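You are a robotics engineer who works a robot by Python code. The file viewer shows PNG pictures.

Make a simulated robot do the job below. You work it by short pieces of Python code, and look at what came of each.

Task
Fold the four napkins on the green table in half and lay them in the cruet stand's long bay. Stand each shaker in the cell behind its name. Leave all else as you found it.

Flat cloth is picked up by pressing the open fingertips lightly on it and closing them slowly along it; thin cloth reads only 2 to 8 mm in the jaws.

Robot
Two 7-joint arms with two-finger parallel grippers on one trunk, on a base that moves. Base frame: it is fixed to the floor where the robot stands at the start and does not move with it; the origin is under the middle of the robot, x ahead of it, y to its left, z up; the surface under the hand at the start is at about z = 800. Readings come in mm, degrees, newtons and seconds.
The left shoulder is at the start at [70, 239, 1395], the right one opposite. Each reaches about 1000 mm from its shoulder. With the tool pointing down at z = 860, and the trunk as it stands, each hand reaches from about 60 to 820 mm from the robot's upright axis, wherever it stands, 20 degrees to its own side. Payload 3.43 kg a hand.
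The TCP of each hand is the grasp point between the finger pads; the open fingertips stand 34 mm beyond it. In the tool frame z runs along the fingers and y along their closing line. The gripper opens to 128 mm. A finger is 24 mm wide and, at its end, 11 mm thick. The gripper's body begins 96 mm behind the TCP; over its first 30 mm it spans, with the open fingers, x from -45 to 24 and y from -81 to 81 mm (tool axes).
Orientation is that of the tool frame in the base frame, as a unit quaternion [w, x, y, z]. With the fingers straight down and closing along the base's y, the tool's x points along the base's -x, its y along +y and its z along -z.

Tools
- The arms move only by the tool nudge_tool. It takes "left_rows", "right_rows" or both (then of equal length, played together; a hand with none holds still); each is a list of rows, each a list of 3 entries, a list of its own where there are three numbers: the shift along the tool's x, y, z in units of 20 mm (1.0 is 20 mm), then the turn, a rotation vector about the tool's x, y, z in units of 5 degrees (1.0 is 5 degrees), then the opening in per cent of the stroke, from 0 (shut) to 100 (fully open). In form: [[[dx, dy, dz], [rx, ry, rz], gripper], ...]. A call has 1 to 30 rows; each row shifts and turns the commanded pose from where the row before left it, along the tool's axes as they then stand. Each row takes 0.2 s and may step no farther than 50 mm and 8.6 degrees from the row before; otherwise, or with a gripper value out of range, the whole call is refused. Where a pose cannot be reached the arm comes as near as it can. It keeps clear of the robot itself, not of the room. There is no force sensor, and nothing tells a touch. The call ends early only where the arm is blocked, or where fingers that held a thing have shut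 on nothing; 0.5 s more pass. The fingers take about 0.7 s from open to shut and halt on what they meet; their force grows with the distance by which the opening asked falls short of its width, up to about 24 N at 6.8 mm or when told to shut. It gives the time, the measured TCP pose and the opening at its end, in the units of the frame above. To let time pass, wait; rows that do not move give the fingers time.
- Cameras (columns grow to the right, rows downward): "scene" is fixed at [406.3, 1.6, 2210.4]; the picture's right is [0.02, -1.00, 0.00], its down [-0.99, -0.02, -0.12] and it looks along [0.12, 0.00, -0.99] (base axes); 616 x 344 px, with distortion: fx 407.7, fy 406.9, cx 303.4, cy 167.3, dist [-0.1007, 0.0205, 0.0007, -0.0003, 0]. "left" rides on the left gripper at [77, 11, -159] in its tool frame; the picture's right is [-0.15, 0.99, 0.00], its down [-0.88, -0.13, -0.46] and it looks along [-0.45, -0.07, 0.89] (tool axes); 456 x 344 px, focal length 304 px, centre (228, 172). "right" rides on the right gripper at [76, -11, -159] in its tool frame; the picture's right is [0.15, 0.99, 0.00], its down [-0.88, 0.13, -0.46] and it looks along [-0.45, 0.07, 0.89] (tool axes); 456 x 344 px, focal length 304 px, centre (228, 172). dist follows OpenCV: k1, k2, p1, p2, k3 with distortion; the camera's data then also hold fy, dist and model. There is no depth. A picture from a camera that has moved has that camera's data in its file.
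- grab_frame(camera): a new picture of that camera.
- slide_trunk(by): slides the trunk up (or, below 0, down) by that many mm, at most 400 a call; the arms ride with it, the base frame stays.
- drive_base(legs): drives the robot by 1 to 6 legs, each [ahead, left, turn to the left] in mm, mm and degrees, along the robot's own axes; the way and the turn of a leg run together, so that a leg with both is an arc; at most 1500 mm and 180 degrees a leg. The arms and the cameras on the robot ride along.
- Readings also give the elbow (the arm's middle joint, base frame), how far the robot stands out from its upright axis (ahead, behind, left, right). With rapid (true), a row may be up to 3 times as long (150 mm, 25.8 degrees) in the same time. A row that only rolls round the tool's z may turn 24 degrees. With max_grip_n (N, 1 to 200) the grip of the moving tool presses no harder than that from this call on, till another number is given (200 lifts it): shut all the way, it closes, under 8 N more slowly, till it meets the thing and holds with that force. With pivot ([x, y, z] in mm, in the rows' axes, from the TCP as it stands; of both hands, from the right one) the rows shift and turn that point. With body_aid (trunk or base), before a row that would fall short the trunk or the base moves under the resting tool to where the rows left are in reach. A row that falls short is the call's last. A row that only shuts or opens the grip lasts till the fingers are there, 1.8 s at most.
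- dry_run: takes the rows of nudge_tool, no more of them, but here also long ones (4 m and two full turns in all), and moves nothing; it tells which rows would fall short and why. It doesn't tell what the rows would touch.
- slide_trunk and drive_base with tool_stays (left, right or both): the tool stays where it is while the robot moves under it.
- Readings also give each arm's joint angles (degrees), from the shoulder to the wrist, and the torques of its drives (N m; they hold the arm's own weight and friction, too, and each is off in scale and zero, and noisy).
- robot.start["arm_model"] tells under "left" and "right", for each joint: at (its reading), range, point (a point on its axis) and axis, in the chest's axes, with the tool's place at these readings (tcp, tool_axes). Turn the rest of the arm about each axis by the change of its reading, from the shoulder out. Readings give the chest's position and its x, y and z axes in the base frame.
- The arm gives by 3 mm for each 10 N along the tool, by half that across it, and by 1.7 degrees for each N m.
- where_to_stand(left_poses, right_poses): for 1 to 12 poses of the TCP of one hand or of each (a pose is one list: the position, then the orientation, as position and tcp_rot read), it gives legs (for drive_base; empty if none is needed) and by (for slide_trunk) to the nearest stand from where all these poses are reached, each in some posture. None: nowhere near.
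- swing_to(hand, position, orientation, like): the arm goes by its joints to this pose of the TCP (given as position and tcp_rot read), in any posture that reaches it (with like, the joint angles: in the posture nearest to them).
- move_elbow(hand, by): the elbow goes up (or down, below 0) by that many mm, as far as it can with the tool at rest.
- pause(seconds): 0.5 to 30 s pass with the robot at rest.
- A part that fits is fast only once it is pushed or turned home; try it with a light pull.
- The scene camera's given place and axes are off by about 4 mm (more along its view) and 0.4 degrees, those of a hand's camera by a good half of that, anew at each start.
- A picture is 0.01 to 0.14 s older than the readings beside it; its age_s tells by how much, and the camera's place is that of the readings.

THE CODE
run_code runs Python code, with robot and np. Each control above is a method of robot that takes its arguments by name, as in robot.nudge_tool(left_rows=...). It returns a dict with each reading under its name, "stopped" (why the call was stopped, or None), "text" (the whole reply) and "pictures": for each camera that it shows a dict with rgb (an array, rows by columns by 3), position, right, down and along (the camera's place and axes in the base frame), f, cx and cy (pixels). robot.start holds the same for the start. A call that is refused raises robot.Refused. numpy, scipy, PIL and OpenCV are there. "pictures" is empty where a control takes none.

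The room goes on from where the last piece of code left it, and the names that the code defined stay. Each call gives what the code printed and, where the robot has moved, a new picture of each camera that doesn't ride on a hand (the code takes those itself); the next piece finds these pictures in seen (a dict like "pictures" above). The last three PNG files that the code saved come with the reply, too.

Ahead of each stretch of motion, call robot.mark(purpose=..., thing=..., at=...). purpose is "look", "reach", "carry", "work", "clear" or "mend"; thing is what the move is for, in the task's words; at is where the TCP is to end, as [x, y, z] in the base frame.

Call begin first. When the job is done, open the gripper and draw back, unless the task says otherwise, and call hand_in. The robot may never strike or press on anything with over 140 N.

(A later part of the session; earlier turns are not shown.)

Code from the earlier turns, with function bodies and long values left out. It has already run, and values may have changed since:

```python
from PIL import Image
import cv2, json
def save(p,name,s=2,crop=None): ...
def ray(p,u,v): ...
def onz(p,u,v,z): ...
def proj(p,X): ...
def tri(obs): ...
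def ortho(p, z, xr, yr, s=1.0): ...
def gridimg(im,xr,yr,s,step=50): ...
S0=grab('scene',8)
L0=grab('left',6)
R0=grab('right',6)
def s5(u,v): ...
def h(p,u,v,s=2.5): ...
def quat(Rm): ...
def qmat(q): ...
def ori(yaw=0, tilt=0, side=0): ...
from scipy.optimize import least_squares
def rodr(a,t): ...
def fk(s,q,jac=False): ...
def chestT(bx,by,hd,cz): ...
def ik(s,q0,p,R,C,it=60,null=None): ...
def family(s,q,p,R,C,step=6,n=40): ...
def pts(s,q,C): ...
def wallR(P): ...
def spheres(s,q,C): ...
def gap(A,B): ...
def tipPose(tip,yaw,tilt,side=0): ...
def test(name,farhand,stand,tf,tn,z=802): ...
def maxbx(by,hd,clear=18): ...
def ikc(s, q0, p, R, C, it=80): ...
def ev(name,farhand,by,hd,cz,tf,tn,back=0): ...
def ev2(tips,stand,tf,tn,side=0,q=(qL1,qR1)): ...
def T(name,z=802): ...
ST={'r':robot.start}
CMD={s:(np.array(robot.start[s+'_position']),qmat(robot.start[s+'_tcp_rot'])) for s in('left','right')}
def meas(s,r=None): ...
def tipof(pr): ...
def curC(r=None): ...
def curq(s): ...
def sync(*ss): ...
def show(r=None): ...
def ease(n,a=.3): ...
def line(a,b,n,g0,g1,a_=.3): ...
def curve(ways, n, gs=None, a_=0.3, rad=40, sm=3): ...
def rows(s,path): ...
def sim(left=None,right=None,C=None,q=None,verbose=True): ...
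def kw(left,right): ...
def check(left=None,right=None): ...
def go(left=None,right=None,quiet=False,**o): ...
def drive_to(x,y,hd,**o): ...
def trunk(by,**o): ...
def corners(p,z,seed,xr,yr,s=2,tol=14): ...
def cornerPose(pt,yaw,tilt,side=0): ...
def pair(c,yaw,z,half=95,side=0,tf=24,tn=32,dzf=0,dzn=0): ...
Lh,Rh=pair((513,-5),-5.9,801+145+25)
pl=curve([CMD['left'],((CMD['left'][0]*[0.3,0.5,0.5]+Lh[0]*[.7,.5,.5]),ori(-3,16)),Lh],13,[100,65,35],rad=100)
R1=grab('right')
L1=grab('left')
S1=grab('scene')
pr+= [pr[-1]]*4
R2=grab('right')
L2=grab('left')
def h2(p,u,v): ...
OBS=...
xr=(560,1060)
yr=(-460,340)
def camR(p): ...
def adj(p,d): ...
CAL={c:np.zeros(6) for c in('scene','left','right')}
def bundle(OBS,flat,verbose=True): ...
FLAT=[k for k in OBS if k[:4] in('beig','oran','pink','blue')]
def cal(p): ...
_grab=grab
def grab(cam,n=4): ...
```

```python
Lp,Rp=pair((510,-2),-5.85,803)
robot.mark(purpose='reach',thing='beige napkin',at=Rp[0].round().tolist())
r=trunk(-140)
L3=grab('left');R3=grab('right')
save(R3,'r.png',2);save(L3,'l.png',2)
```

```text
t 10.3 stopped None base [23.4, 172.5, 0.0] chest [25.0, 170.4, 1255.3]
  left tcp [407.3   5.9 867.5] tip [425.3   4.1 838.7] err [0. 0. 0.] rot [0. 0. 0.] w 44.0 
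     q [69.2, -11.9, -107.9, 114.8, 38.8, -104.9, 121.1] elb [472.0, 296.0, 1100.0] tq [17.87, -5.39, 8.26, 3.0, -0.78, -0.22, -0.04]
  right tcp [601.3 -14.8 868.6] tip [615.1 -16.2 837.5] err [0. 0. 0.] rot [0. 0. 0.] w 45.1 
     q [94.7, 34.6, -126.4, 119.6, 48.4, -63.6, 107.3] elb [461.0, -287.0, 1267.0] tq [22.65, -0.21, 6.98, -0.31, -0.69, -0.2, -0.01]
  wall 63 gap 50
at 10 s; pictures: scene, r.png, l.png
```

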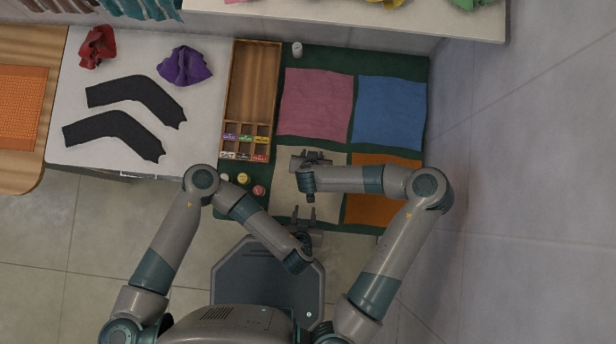

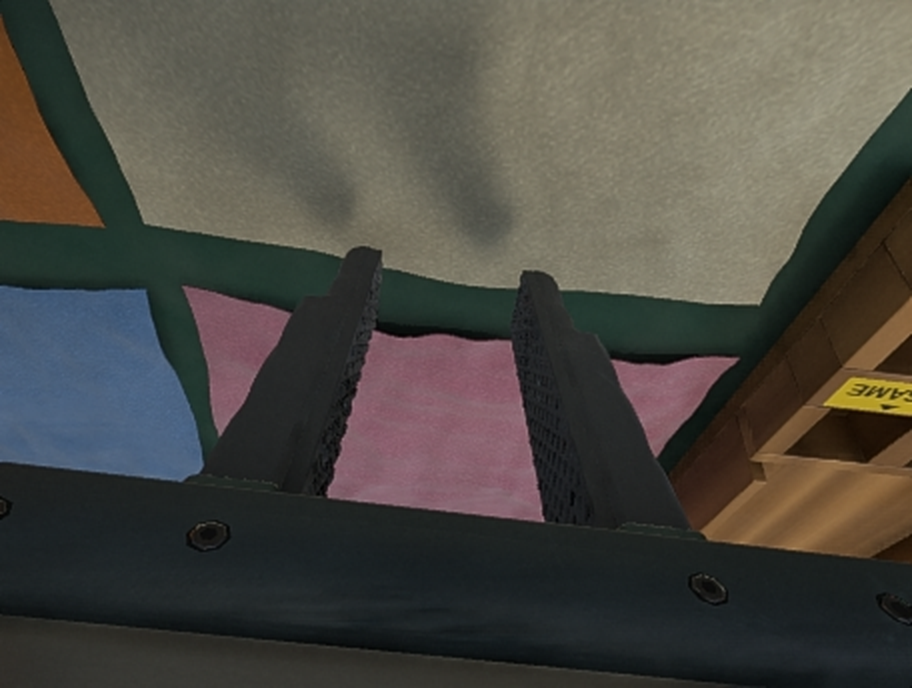

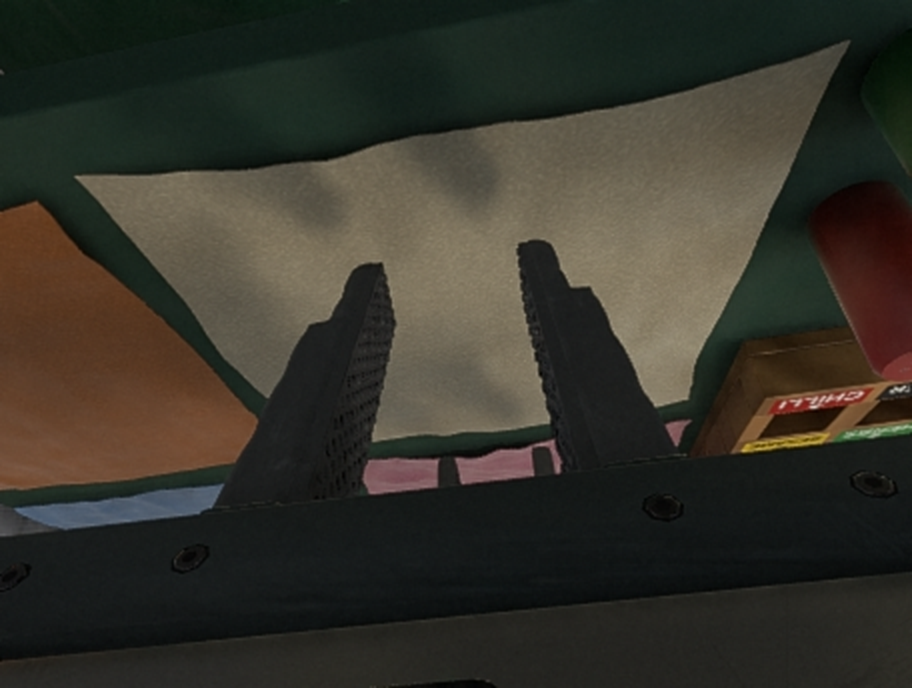

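```python
for k,o in dict(beigeFR=h2(R3,142,224),orangeFL=h2(R3,106,227),beigeFL=h2(R3,761,305),pinkNL=h2(R3,741,357),pinkNR=h2(R3,183,286),blueNL=h2(R3,146,289),sesArrow=h2(R3,889,408),beigeNR=h2(L3,74,177),beigeNL=h2(L3,850,40),orangeNL=h2(L3,38,201)).items(): OBS[k].append(o)
OBS['beigeFL'].append(h2(L3,691,399)); OBS['chilliArrow'].append(h2(L3,812,408))
PT=bundle(OBS,FLAT)
```

```text
{'scene': array([-0.46, -0.19, -1.8 , -0.1 , -0.24, -0.18]), 'left': array([-0.57, -0.06, -1.02, -0.18, -0.19, -0.15]), 'right': array([ 0.9 , -1.8 ,  1.7 ,  0.13,  0.1 , -0.1 ])} zt 802.1
[('right', np.float64(0.19), 'beigeFR', np.float64(0.6)), ('right', np.float64(0.42), 'beigeFR', np.float64(1.0)), ('right', np.float64(0.37), 'beigeFL', np.float64(1.4)), ('left', np.float64(0.47), 'chilliArrow', np.float64(1.1)), ('right', np.float64(0.36), 'pinkNL', np.float64(0.9)), ('scene', np.float64(0.19), 'sesTop', np.float64(0.6)), ('left', np.float64(0.66), 'chilliArrow', np.float64(1.6)), ('left', np.float64(0.31), 'saltArrow', np.float64(0.8))]
beigeFR [ 624.  -139.3  802. ]
orangeFL [ 627.1 -155.4  801.7]
beigeFL [646.5 110.2 802.1]
pinkNL [680.2 113.7 802.6]
pinkNR [ 657.2 -134.3  802. ]
blueNL [ 660.7 -151.5  802.1]
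blueNR [ 639.6 -401.9  802.2]
chilliArrow [599.4 163.1 838. ]
sesArrow [664.  158.7 837.2]
chilliTop [480.2 160.1 869.8]
sesTop [520.2 212.2 869.3]
pepTop [516.1 275.2 870.4]
garTop [428.9 277.4 871.8]
bayFLtop [1018.5  273.7  843.1]
bayFLbot [1013.   273.7  809.2]
beigeNL [395.5 134.4 801.7]
herbTop [411.7 160.9 872.8]
saltTop [982.9  46.3 870. ]
orangeNL [ 378.6 -130.6  802.6]
orangeNR [ 354.9 -377.4  802.1]
beigeNR [ 373.8 -112.4  802. ]
pinkFL [929.9  87.5 802.1]
pinkFR [ 905.3 -160.   802.1]
blueFL [ 909.3 -176.8  802.1]
blueFR [ 887.3 -423.2  802.1]
orangeFR [ 604.1 -405.   802.1]
saltArrow [606.2 275.7 842. ]
herbArrow [667.8 214.5 838.2]
pepArrow [603.4 219.3 838.2]
at 10 s; pictures: none, as the robot has not moved
```

```python
def corner(s): p,R=meas(s); return (p+R@np.array([12,0,34.])).round(1)
def wrench(s,r,r0):
    # rough vertical force from the change in torques
    C=curC(r); J=fk(s,np.array(r[s+'_joint angles']),True)[3][:3]/1000; J=C[1]@J
    d=np.array(r[s+'_joint torques'])-np.array(r0[s+'_joint torques'])
    return -np.linalg.lstsq(J.T,d,rcond=None)[0]
r0=ST['r']
L5,R5=pair((510,-2),-5.85,806); Lp,Rp=pair((510,-2),-5.85,800)
pl=line(CMD['left'],L5,3,35,35)+line(L5,Lp,2,35,35); pr=line(CMD['right'],R5,3,35,35)+line(R5,Rp,2,35,35)
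r=go(pl,pr)
for s in('left','right'): print(s,corner(s),wrench(s,r,r0).round(1))
L4=grab('left');R4=grab('right')
save(R4,'r.png',2);save(L4,'l.png',2)
```

```text
t 11.6 stopped None base [23.4, 172.5, 0.0] chest [24.5, 170.6, 1254.7]
  left tcp [406.1   8.8 836.3] tip [424.2   7.  807.6] err [0.4 0.1 1.1] rot [-0.2 -0.3  0.3] w 44.0 
     q [66.8, -11.3, -110.9, 112.8, 35.4, -102.8, 121.8] elb [466.0, 300.0, 1081.0] tq [15.53, -6.07, 6.29, 3.34, -0.13, 0.34, 0.07]
  right tcp [599.8 -11.4 837.2] tip [613.6 -12.9 806.1] err [ 0.1 -0.2  1.3] rot [ 0.  -0.  -0.2] w 45.1 
     q [88.7, 34.8, -123.5, 117.4, 44.8, -65.1, 106.6] elb [460.0, -287.0, 1229.0] tq [21.0, 0.1, 7.29, 0.15, -0.53, -0.06, 0.06]
  wall 62 gap 49
left [414.1   7.9 801.2] [2.5 0.5 4.8]
right [602.7 -11.7 801.3] [ 0.9 -0.4  1.4]
at 12 s; pictures: scene, r.png, l.png
```

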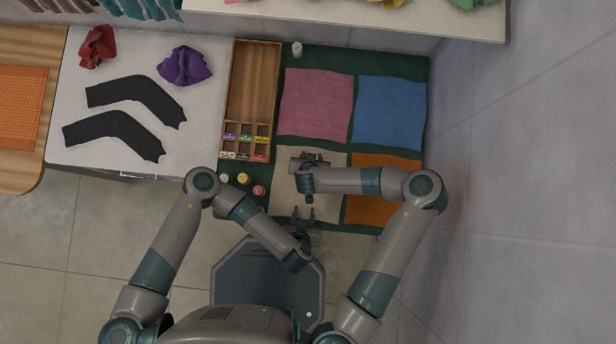

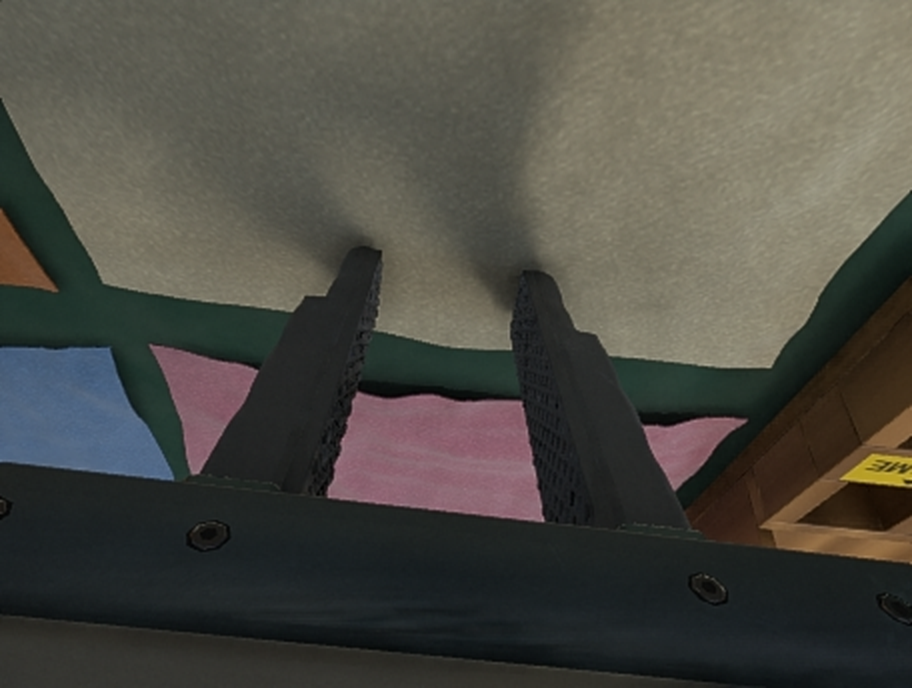

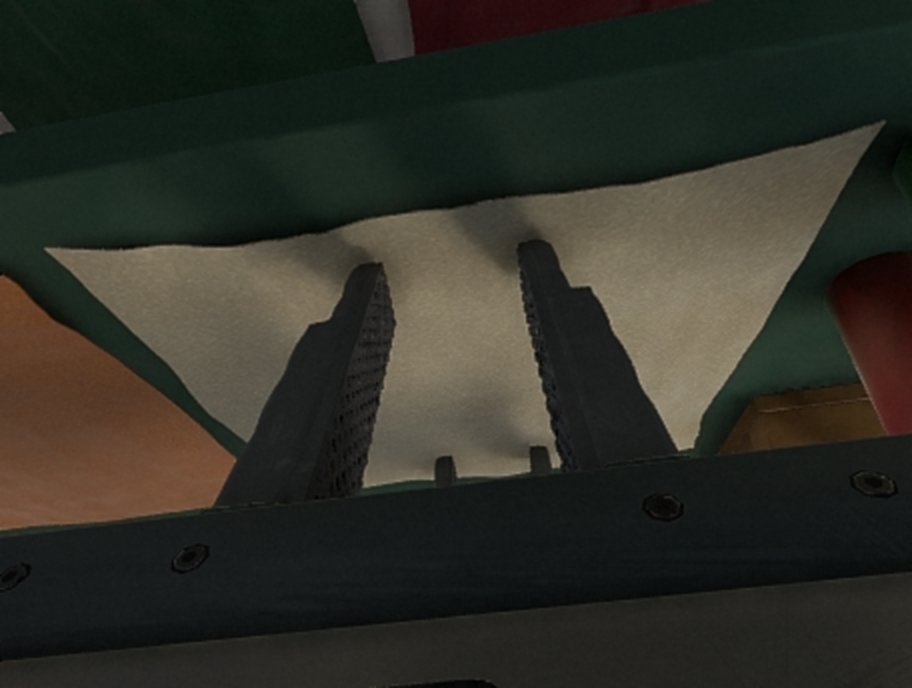

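```python
def toolplane(p,u,v,y,s=1):
    o,d=ray(cal(p),(u+.5)/s-.5,(v+.5)/s-.5); tp,tR=p['tool']; o=tR.T@(o-tp); d=tR.T@d; X=o+d*(y-o[1])/d[1]; return X.round(1),(tp+tR@X).round(1)
R0['tool']=meas('right',robot.start);L0['tool']=meas('left',robot.start)
for uv in [(316,291),(317,370)]: print(toolplane(R0,*uv,-64,2.5))
for uv in [(806,360),(783,435)]: print(toolplane(R0,*uv,64,2.5))
for uv in [(330,351),(349,425)]: print(toolplane(L0,*uv,-64,2.5))
for uv in [(809,282),(809,362)]: print(toolplane(L0,*uv,64,2.5))
print(toolplane(R4,381,250,-22.5,2),toolplane(R4,523,271,22.5,2))
save(R4,'r.png',10,(165,110,295,190)); save(L4,'l.png',10,(160,105,290,185));save(L4,'l2.png',14,(205,210,290,255))
```

```text
(array([ 14.8, -64. ,  24.1]), array([ 497.7, -164.2, 1035.1]))
(array([ -6.5, -64. ,  24.9]), array([ 519.1, -164.2, 1034.3]))
(array([11.3, 64. , 35.5]), array([ 501.5,  -36.2, 1023.7]))
(array([-11.7,  64. ,  35.3]), array([ 524.5,  -36.2, 1023.9]))
(array([ 12.6, -64. ,  28.4]), array([497.7, 261.9, 985.8]))
(array([ -8.3, -64. ,  25.6]), array([518.6, 261.9, 988.6]))
(array([11., 64., 35.]), array([499.3, 389.9, 979.2]))
(array([-12. ,  64. ,  35.3]), array([522.3, 389.9, 978.8]))
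(array([ 25.9, -22.5,  -6.4]), array([571.3, -31. , 832.5])) (array([ 9.9, 22.5, 39.5]), array([609.2,  10.2, 797.1]))
at 12 s; pictures: r.png, l.png, l2.png
```

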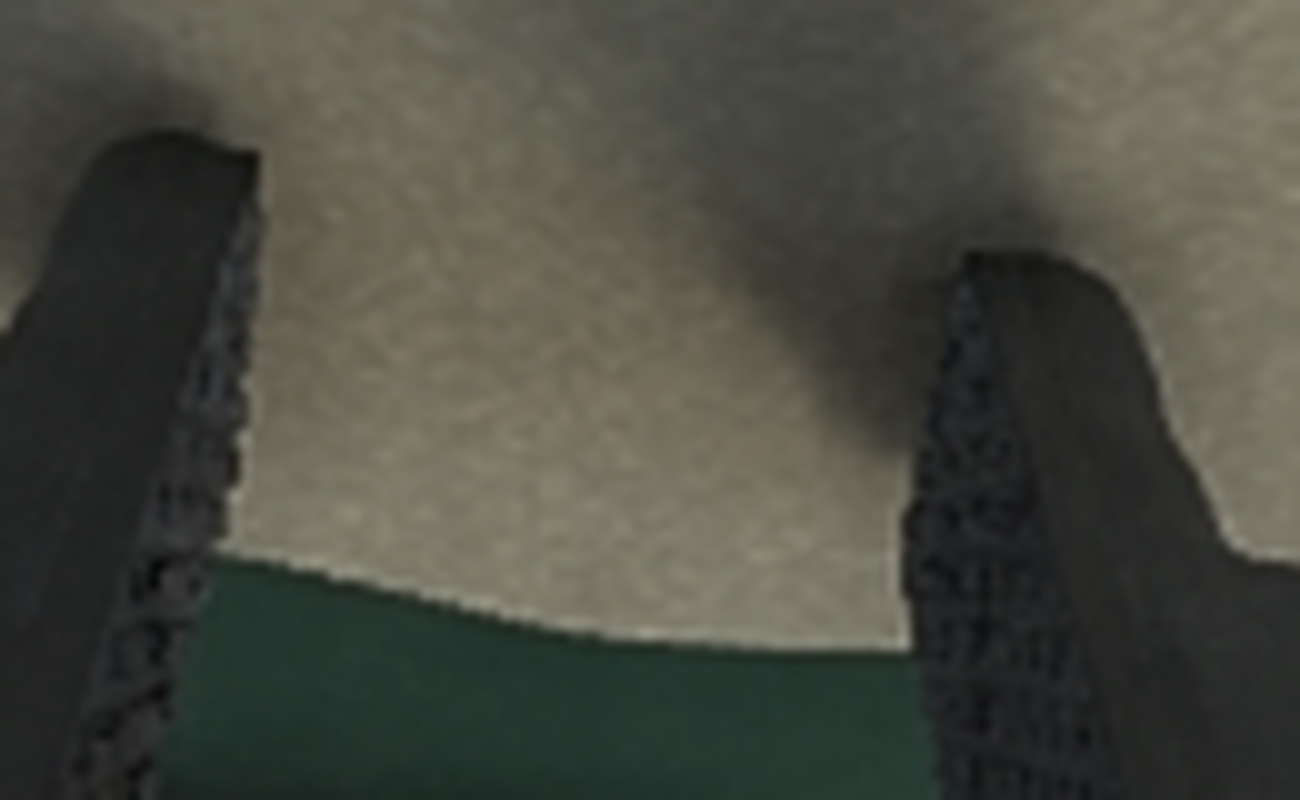

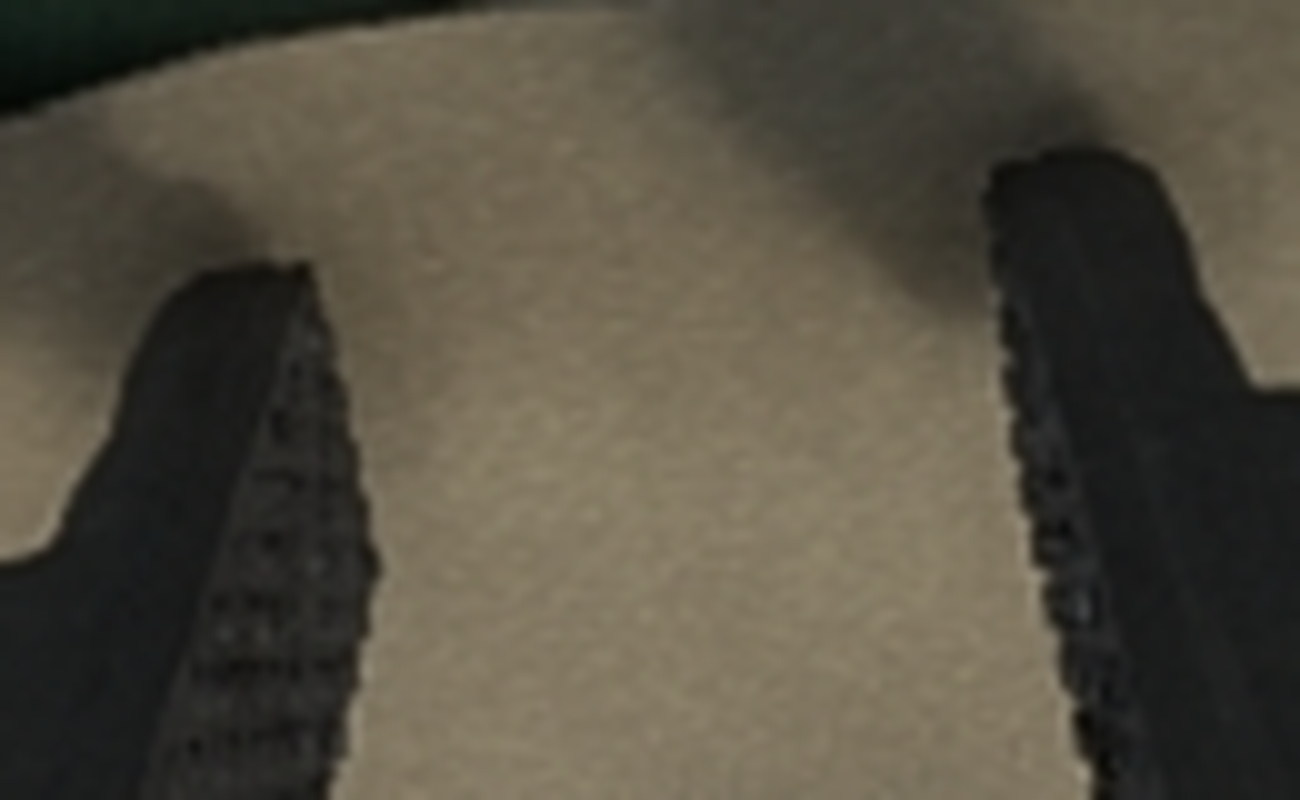

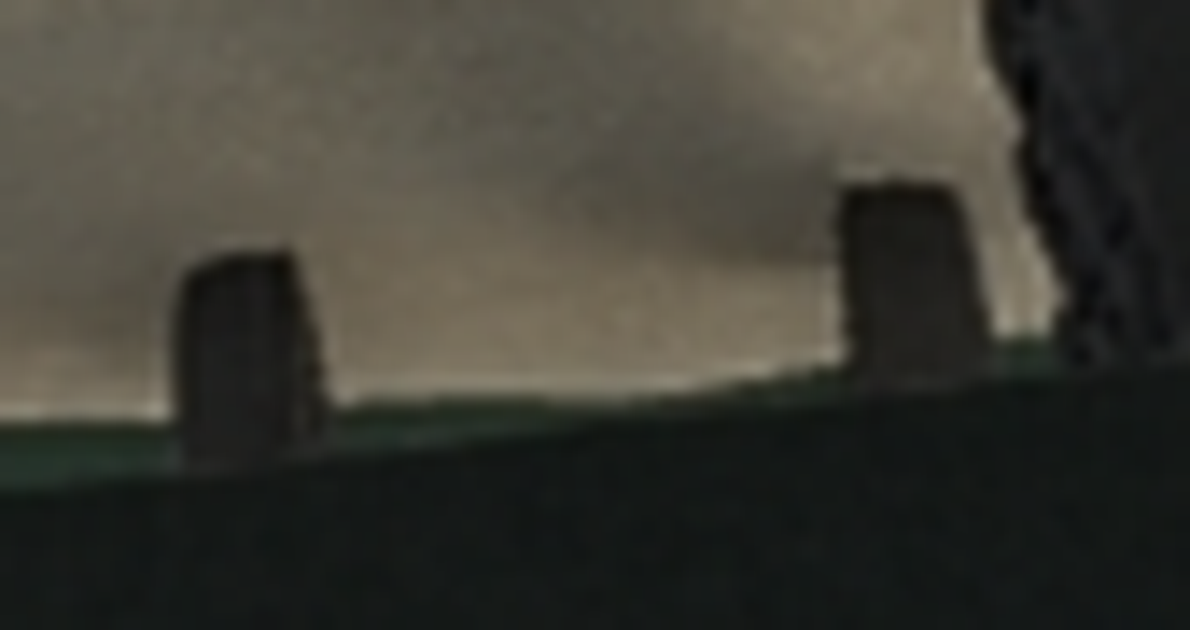

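```python
robot.mark(purpose='work',thing='beige napkin',at=Rp[0].round().tolist())
Lp,Rp=pair((510,-2),-5.85,798.5)
r=go([(*Lp,35)],[(*Rp,35)])
for s in('left','right'): print(s,corner(s),wrench(s,r,r0).round(1))
```

```text
t 12.2 stopped None base [23.4, 172.5, 0.0] chest [23.7, 171.0, 1254.7]
  left tcp [406.1   8.7 836.2] tip [424.2   7.  807.5] err [0.4 0.  2.5] rot [ 0.  -0.3  0.4] w 44.0 
     q [66.7, -11.4, -110.9, 112.5, 35.5, -102.8, 121.6] elb [465.0, 300.0, 1081.0] tq [13.68, -5.68, 5.98, 2.91, 0.14, 1.37, 0.16]
  right tcp [599.7 -11.3 837.2] tip [613.5 -12.8 806.2] err [ 0.  -0.1  2.8] rot [-0.  -0.2 -0.2] w 44.8 
     q [88.7, 34.8, -123.5, 117.3, 44.7, -65.1, 106.5] elb [460.0, -287.0, 1229.0] tq [19.29, 0.38, 5.69, 0.16, -0.36, 0.38, 0.06]
  wall 63 gap 49
left [414.1   8.  801.1] [2.4 2.6 9.8]
right [602.7 -11.6 801.3] [1.2 0.  4.8]
at 12 s; pictures: scene
```

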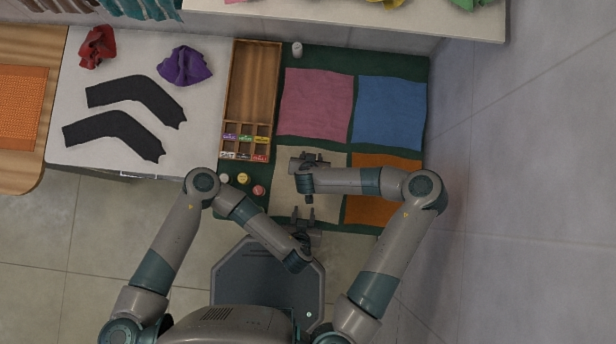

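```python
Lp,Rp=pair((510,-2),-5.85,799.5)
gs=[31.5,28,24.5,21,17.5,14,10.5,0,0]
r=go([(*Lp,g) for g in gs],[(*Rp,g) for g in gs])
L4=grab('left');R4=grab('right')
save(R4,'r.png',2);save(L4,'l.png',2); save(grab('scene'),'s.png',5,(200,25,445,250))
```

```text
t 19.2 stopped None base [23.4, 172.5, 0.0] chest [24.0, 170.8, 1254.5]
  left tcp [405.7   7.9 836.2] tip [423.7   6.  807.4] err [-0.  -0.8  1.5] rot [-0.3 -0.1  0.1] w 4.4 
     q [66.7, -11.2, -110.7, 112.6, 35.5, -102.5, 121.4] elb [466.0, 301.0, 1080.0] tq [14.95, -4.7, 6.16, 2.93, 0.22, 0.3, 0.07]
  right tcp [600.4 -10.9 837.2] tip [614.1 -12.2 806.1] err [0.7 0.3 1.8] rot [0.  0.1 0.2] w 1.9 
     q [88.7, 34.9, -123.4, 117.1, 45.1, -64.7, 105.7] elb [459.0, -287.0, 1229.0] tq [20.18, 0.92, 5.59, -0.07, -0.3, -0.22, 0.06]
  wall 62 gap 50
at 19 s; pictures: scene, r.png, l.png, s.png
```

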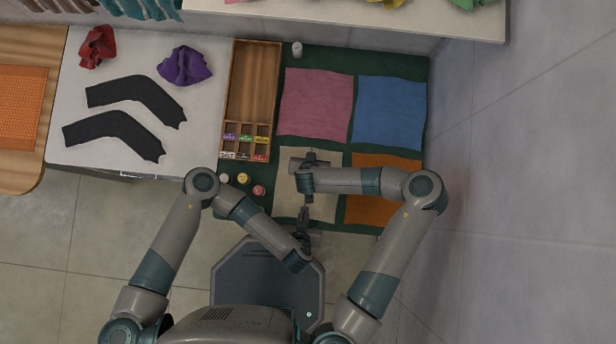

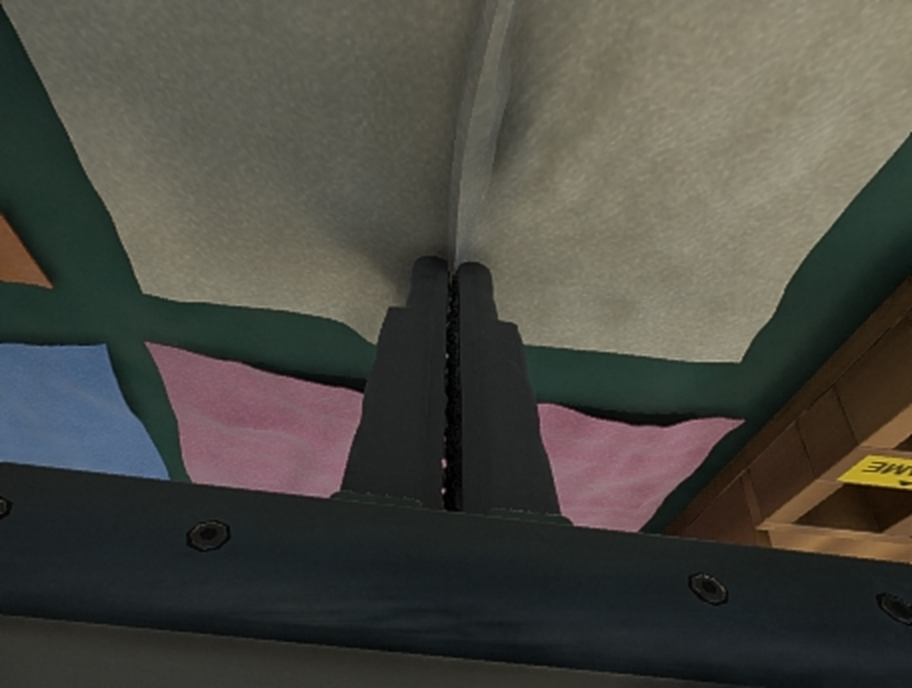

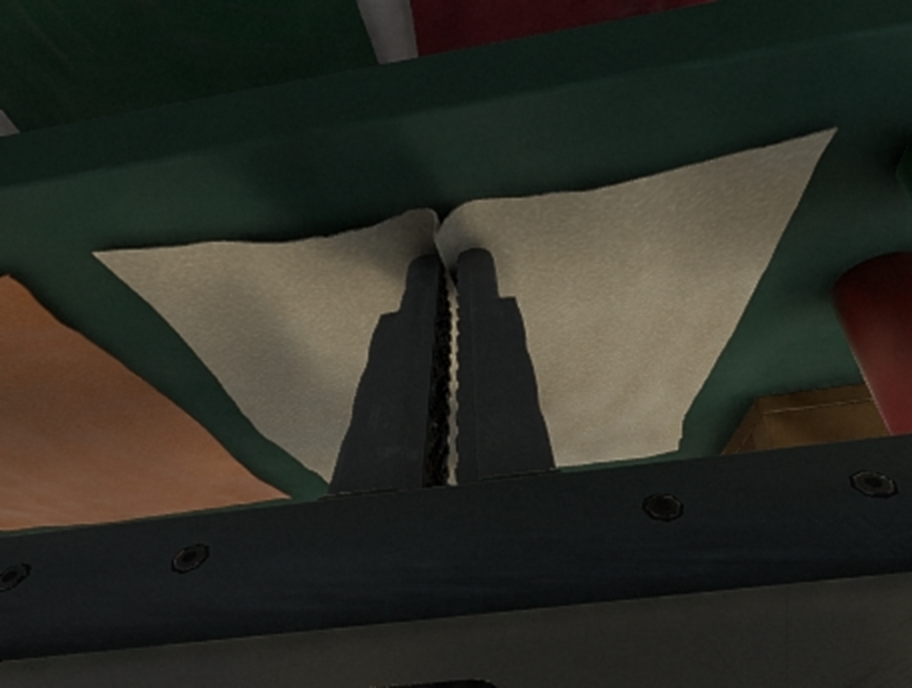

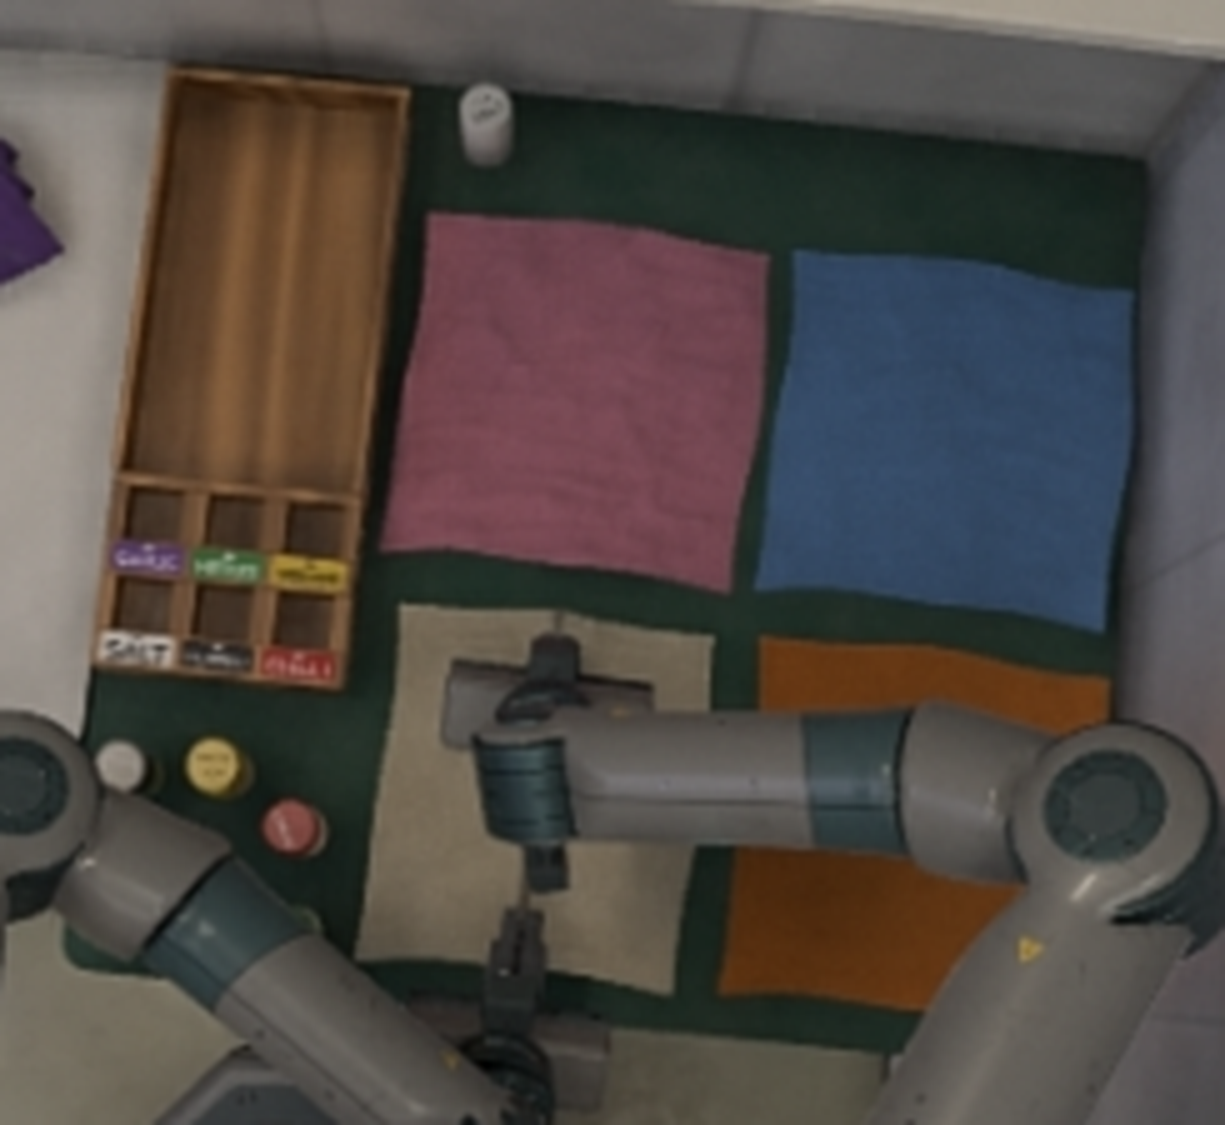

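```python
def pairpath(ways,n,gs=None,a_=.3,rad=40):
    PP=[pair(*w[:3],**(w[3] if len(w)>3 else {})) for w in ways]
    gs=gs or [0]*(len(ways)+1)
    return curve([CMD['left']]+[p[0] for p in PP],n,gs,a_,rad),curve([CMD['right']]+[p[1] for p in PP],n,gs,a_,rad)
pl,pr=pairpath([((512,0),-5.85,900),((535,8),-5.85,960)],11)
ok=check(pl,pr)
B=spheres('right',sim(pl,pr,verbose=False)['right'],curC()); clr=(wallR(B[:,:3])-B[:,3]).min()
if ok and clr>45:
    robot.mark(purpose='work',thing='beige napkin',at=pr[-1][0].round().tolist())
    go(pl,pr)
    L4=grab('left');R4=grab('right')
    save(R4,'r.png',2);save(L4,'l.png',2); save(grab('scene'),'s.png',5,(200,25,445,250))
```

```text
sim gap 49 wall 53 ikerr 0.5 qL [  79.   -9.  -93.  121.   52. -111.  118.] qR [ 105.   36. -117.  120.   66.  -69.   96.]
left_rows 11 max step 19.6 0.0
right_rows 11 max step 19.6 0.0
every row is in reach
t 22.0 stopped None base [23.4, 172.5, 0.0] chest [25.4, 170.4, 1254.5]
  left tcp [431.1  19.  994. ] tip [449.   17.2 965.2] err [ 0.4  0.3 -1.2] rot [-0.1  0.   0.2] w 1.9 
     q [91.8, -11.5, -101.2, 121.5, 59.8, -99.0, 127.7] elb [503.0, 297.0, 1261.0] tq [20.32, -0.22, 8.44, 1.03, -0.75, -0.24, 0.12]
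  right tcp [624.7  -1.2 994.8] tip [638.3  -2.5 963.7] err [ 0.  -0.  -1.1] rot [0.1 0.3 0.1] w 1.9 
     q [105.7, 36.1, -117.7, 120.7, 66.2, -68.9, 96.7] elb [447.0, -294.0, 1339.0] tq [23.1, -1.08, 8.05, -1.73, -0.75, -0.27, 0.07]
  wall 54 gap 49
at 22 s; pictures: scene, r.png, l.png, s.png
```

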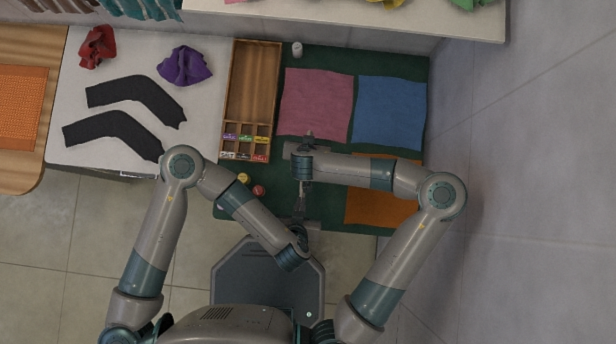

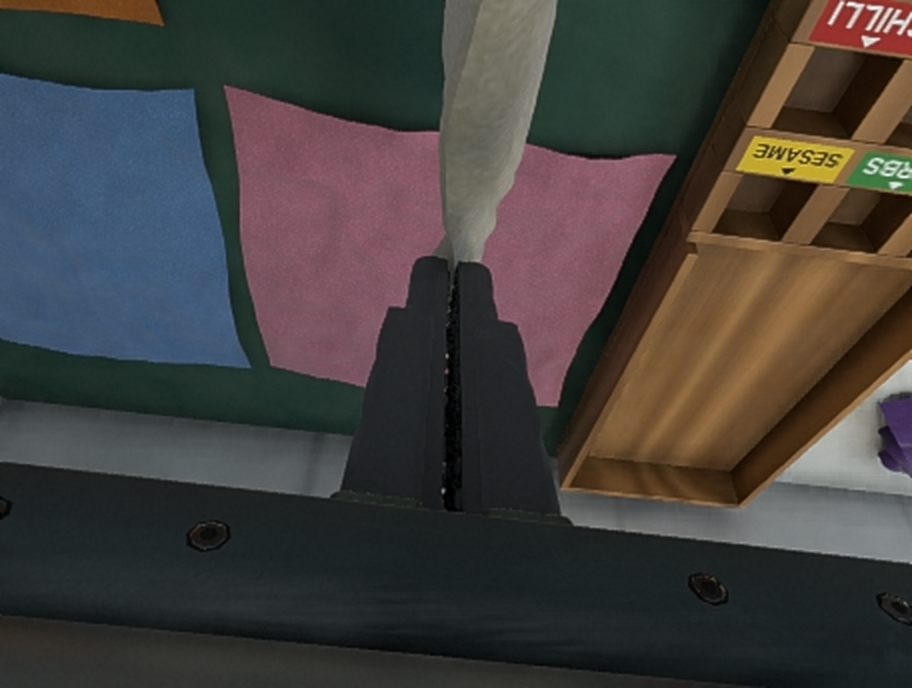

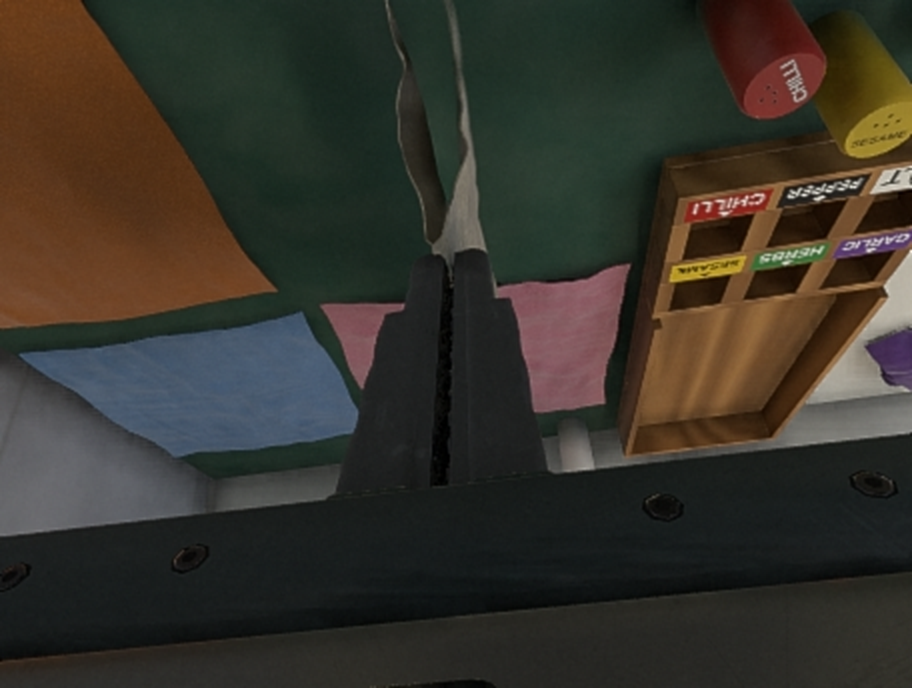

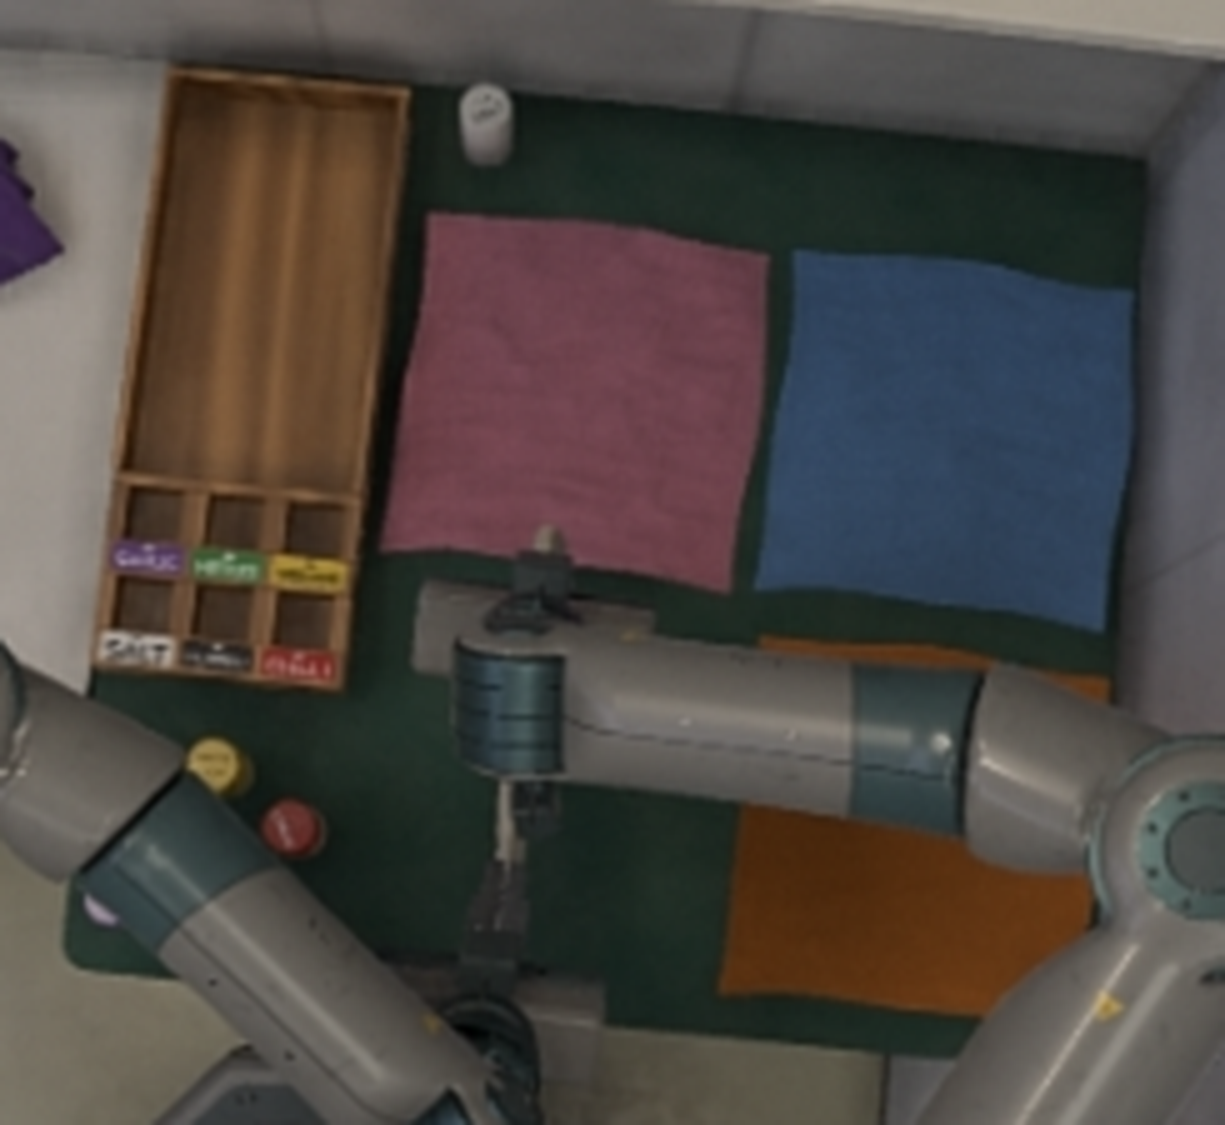

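```python
xr=(690,1060);yr=(80,330)
ims=[gridimg(ortho(cal(p),843,xr,yr,2),xr,yr,2) for p in (S0,R4,L4)]
Image.fromarray(np.hstack(ims)).save('s.png')
print(tri([h2(cal(R4),560,487),h2(cal(L4),625,456)]),tri([h2(cal(R4),742,507),h2(cal(L4),773,440)]),tri([h2(cal(R4),697,254),h2(cal(L4),661,325)]),tri([h2(cal(R4),589,457),h2(cal(L4),638,425)]),tri([h2(cal(R4),733,471),h2(cal(L4),765,412)]))
```

```text
(array([1014.1,  103.8,  841.2]), [0.7, 0.7]) (array([1011.2,  271.3,  849. ]), [0.2, 0.2]) (array([718.5, 130.4, 840.5]), [0.5, 0.5]) (array([1003.6,  128.7,  810.7]), [2.6, 2.6]) (array([1012.6,  273.1,  812.3]), [1.3, 1.3])
at 22 s; pictures: s.png
```

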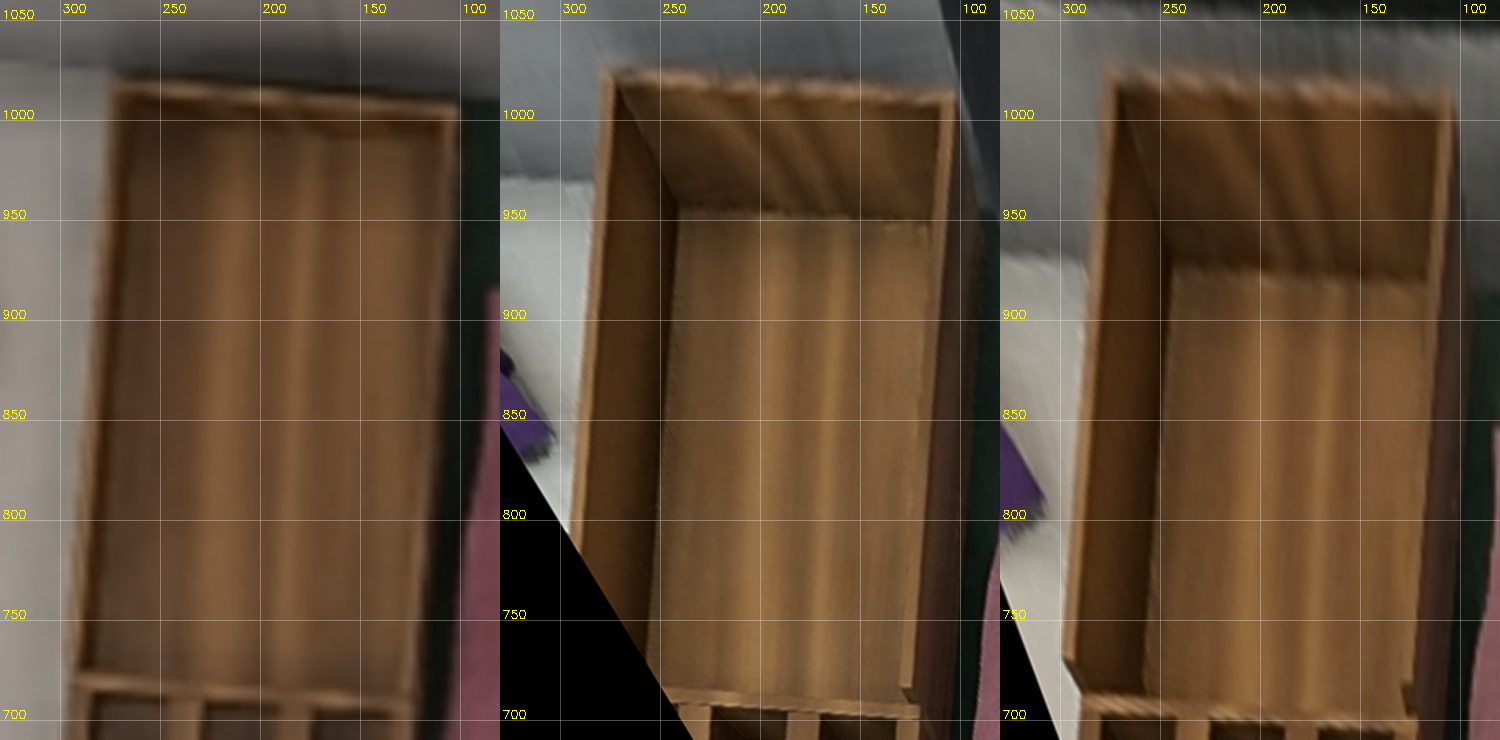

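```python
BC=np.array([864.,200.]);BY=-4.4;BV=np.array([-np.sin(np.radians(BY)),np.cos(np.radians(BY))]);BU=np.array([BV[1],-BV[0]])
def bayway(v,z,side,tf=26,tn=34,u=0): return (BC+v*BV+u*BU,BY,z,dict(side=side,tf=tf,tn=tn,half=94.5))
def lay(dz=0,vend=-44): return [bayway(106,948,20),bayway(72,926+dz,20),bayway(14,880+dz,18),bayway(vend+19,838+dz,16),bayway(vend,818+dz,15)]
pl,pr=pairpath([((765,5),-6.5,978,dict(half=94.5,side=4))],10)
check(pl,pr); q1=sim(pl,pr)
for st in [(64,265,3,1255),(66,280,3,1255),(62,260,6,1255),(66,280,3,1220)]:
    print(st,maxbx(st[1],st[2])); q=q1
    for w in [bayway(106,975,20)]+lay():
        a,b=pair(*w[:3],**w[3]); q=sim([(*a,0)],[(*b,0)],chestT(*st),q)
```

```text
sim gap 48 wall 58 ikerr 0.5 qL [  94.   -5. -102.   88.   62.  -81.   90.] qR [  99.   24. -112.   69.   86.  -58.   57.]
left_rows 10 max step 29.9 0.5
right_rows 10 max step 29.8 0.5
every row is in reach
sim gap 48 wall 58 ikerr 0.5 qL [  94.   -5. -102.   88.   62.  -81.   90.] qR [  99.   24. -112.   69.   86.  -58.   57.]
(64, 265, 3, 1255) 64.7042641055798
sim gap 47 wall 359 ikerr 0.0 qL [  97.    7. -111.   93.   59.  -82.   79.] qR [  90.    6. -102.   43.   93.  -50.   51.]
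sim gap 47 wall 359 ikerr 0.0 qL [  95.    7. -112.   92.   57.  -81.   80.] qR [  88.    5. -103.   41.   93.  -48.   50.]
sim gap 47 wall 359 ikerr 0.0 qL [  93.    2. -112.   88.   56.  -81.   81.] qR [  87.   10. -104.   46.   92.  -46.   50.]
sim gap 47 wall 331 ikerr 0.1 qL [  88.   -5. -113.   80.   54.  -79.   83.] qR [  84.   15. -105.   49.   90.  -43.   49.]
sim gap 47 wall 317 ikerr 0.0 qL [  83.   -9. -114.   72.   52.  -76.   83.] qR [  81.   17. -106.   47.   90.  -41.   46.]
sim gap 47 wall 311 ikerr 0.0 qL [  81.  -12. -114.   68.   51.  -74.   83.] qR [  80.   17. -106.   46.   90.  -40.   44.]
(66, 280, 3, 1255) 65.90876410557985
sim gap 47 wall 374 ikerr 0.3 qL [  97.    5. -110.   91.   59.  -82.   79.] qR [  90.    8. -103.   46.   93.  -50.   51.]
sim gap 47 wall 374 ikerr 0.0 qL [  95.    5. -112.   91.   57.  -81.   80.] qR [  88.    8. -103.   44.   93.  -48.   51.]
sim gap 47 wall 368 ikerr 0.0 qL [  93.    0. -112.   86.   57.  -81.   81.] qR [  87.   12. -104.   48.   92.  -46.   51.]
sim gap 47 wall 332 ikerr 0.1 qL [  87.   -7. -113.   78.   55.  -79.   83.] qR [  84.   17. -105.   50.   90.  -43.   49.]
sim gap 47 wall 318 ikerr 0.0 qL [  83.  -11. -114.   70.   53.  -76.   83.] qR [  81.   18. -106.   49.   90.  -41.   46.]
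sim gap 47 wall 313 ikerr 0.0 qL [  80.  -14. -114.   66.   52.  -74.   83.] qR [  80.   19. -106.   48.   90.  -40.   44.]
(62, 260, 6, 1255) 61.14348404001771
sim gap 47 wall 359 ikerr 0.1 qL [  97.    4. -110.   90.   59.  -81.   77.] qR [  91.   11. -104.   48.   92.  -49.   54.]
sim gap 47 wall 359 ikerr 0.0 qL [  95.    4. -112.   89.   57.  -80.   78.] qR [  89.   10. -104.   46.   91.  -47.   54.]
sim gap 47 wall 357 ikerr 0.0 qL [  93.   -1. -112.   85.   56.  -80.   79.] qR [  88.   14. -105.   50.   90.  -45.   54.]
sim gap 47 wall 320 ikerr 0.1 qL [  87.   -8. -113.   77.   54.  -78.   80.] qR [  85.   19. -106.   53.   89.  -42.   53.]
sim gap 47 wall 305 ikerr 0.0 qL [  83.  -13. -114.   69.   52.  -75.   81.] qR [  82.   21. -107.   52.   88.  -40.   50.]
sim gap 47 wall 300 ikerr 0.0 qL [  80.  -15. -114.   65.   52.  -73.   81.] qR [  80.   22. -108.   51.   88.  -39.   48.]
(66, 280, 3, 1220) 65.90876410557985
sim gap 47 wall 374 ikerr 0.2 qL [ 100.    6. -108.   92.   62.  -84.   77.] qR [  93.    9. -102.   46.   94.  -52.   51.]
sim gap 47 wall 374 ikerr 0.0 qL [  98.    6. -110.   92.   60.  -83.   79.] qR [  91.    8. -103.   46.   93.  -50.   51.]
sim gap 47 wall 363 ikerr 0.0 qL [  96.    1. -110.   88.   59.  -83.   80.] qR [  90.   13. -104.   50.   92.  -48.   51.]
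sim gap 47 wall 325 ikerr 0.1 qL [  91.   -6. -111.   80.   57.  -81.   82.] qR [  87.   18. -105.   53.   91.  -45.   50.]
sim gap 47 wall 308 ikerr 0.0 qL [  86.  -11. -112.   73.   55.  -78.   83.] qR [  84.   20. -106.   52.   90.  -43.   47.]
sim gap 47 wall 302 ikerr 0.0 qL [  84.  -13. -112.   69.   54.  -76.   83.] qR [  83.   21. -107.   52.   89.  -42.   46.]
at 22 s; pictures: scene
```

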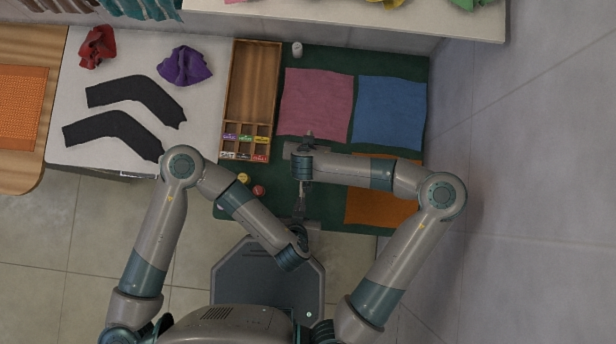

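```python
pl,pr=pairpath([((765,0),-7.5,978,dict(half=94.5,side=4))],10)
robot.mark(purpose='carry',thing='beige napkin',at=pair(*lay()[-1][:3],**lay()[-1][3])[1][0].round().tolist())
go(pl,pr,quiet=True)
r=drive_to(60,262,4)
print(corner('left'),corner('right'))
pl,pr=pairpath([bayway(20,978,12),bayway(108,974,20),bayway(108,950,20)],11,rad=20)
check(pl,pr)
L4=grab('left');R4=grab('right')
save(R4,'r.png',2);save(L4,'l.png',2)
```

```text
t 26.7 stopped None base [58.9, 260.3, 4.3] chest [63.0, 260.4, 1254.8]
  left tcp [ 707.7  147.9 1011.5] tip [725.8 148.8 982.8] err [0. 0. 0.] rot [0. 0. 0.] w 1.9 
     q [94.2, -4.7, -101.4, 89.3, 61.4, -81.0, 90.5] elb [536.0, 473.0, 1280.0] tq [26.08, 0.32, 8.7, -0.79, -0.81, -0.09, 0.04]
  right tcp [ 901.3  135.6 1013.2] tip [915.2 137.  982.2] err [0. 0. 0.] rot [0. 0. 0.] w 1.9 
     q [99.1, 25.0, -111.7, 71.4, 84.9, -58.7, 58.9] elb [554.0, -93.0, 1307.0] tq [30.08, -1.16, 9.04, -3.38, -0.47, 0.17, -0.01]
  wall 262 gap 49
[715.7 149.9 976.4] [904.3 137.9 977.3]
sim gap 47 wall 272 ikerr 0.5 qL [  95.    6. -111.   91.   57.  -80.   79.] qR [  89.    7. -103.   43.   92.  -48.   52.]
left_rows 11 max step 23.3 2.2
right_rows 11 max step 23.0 2.2
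every row is in reach
at 27 s; pictures: scene, r.png, l.png
```

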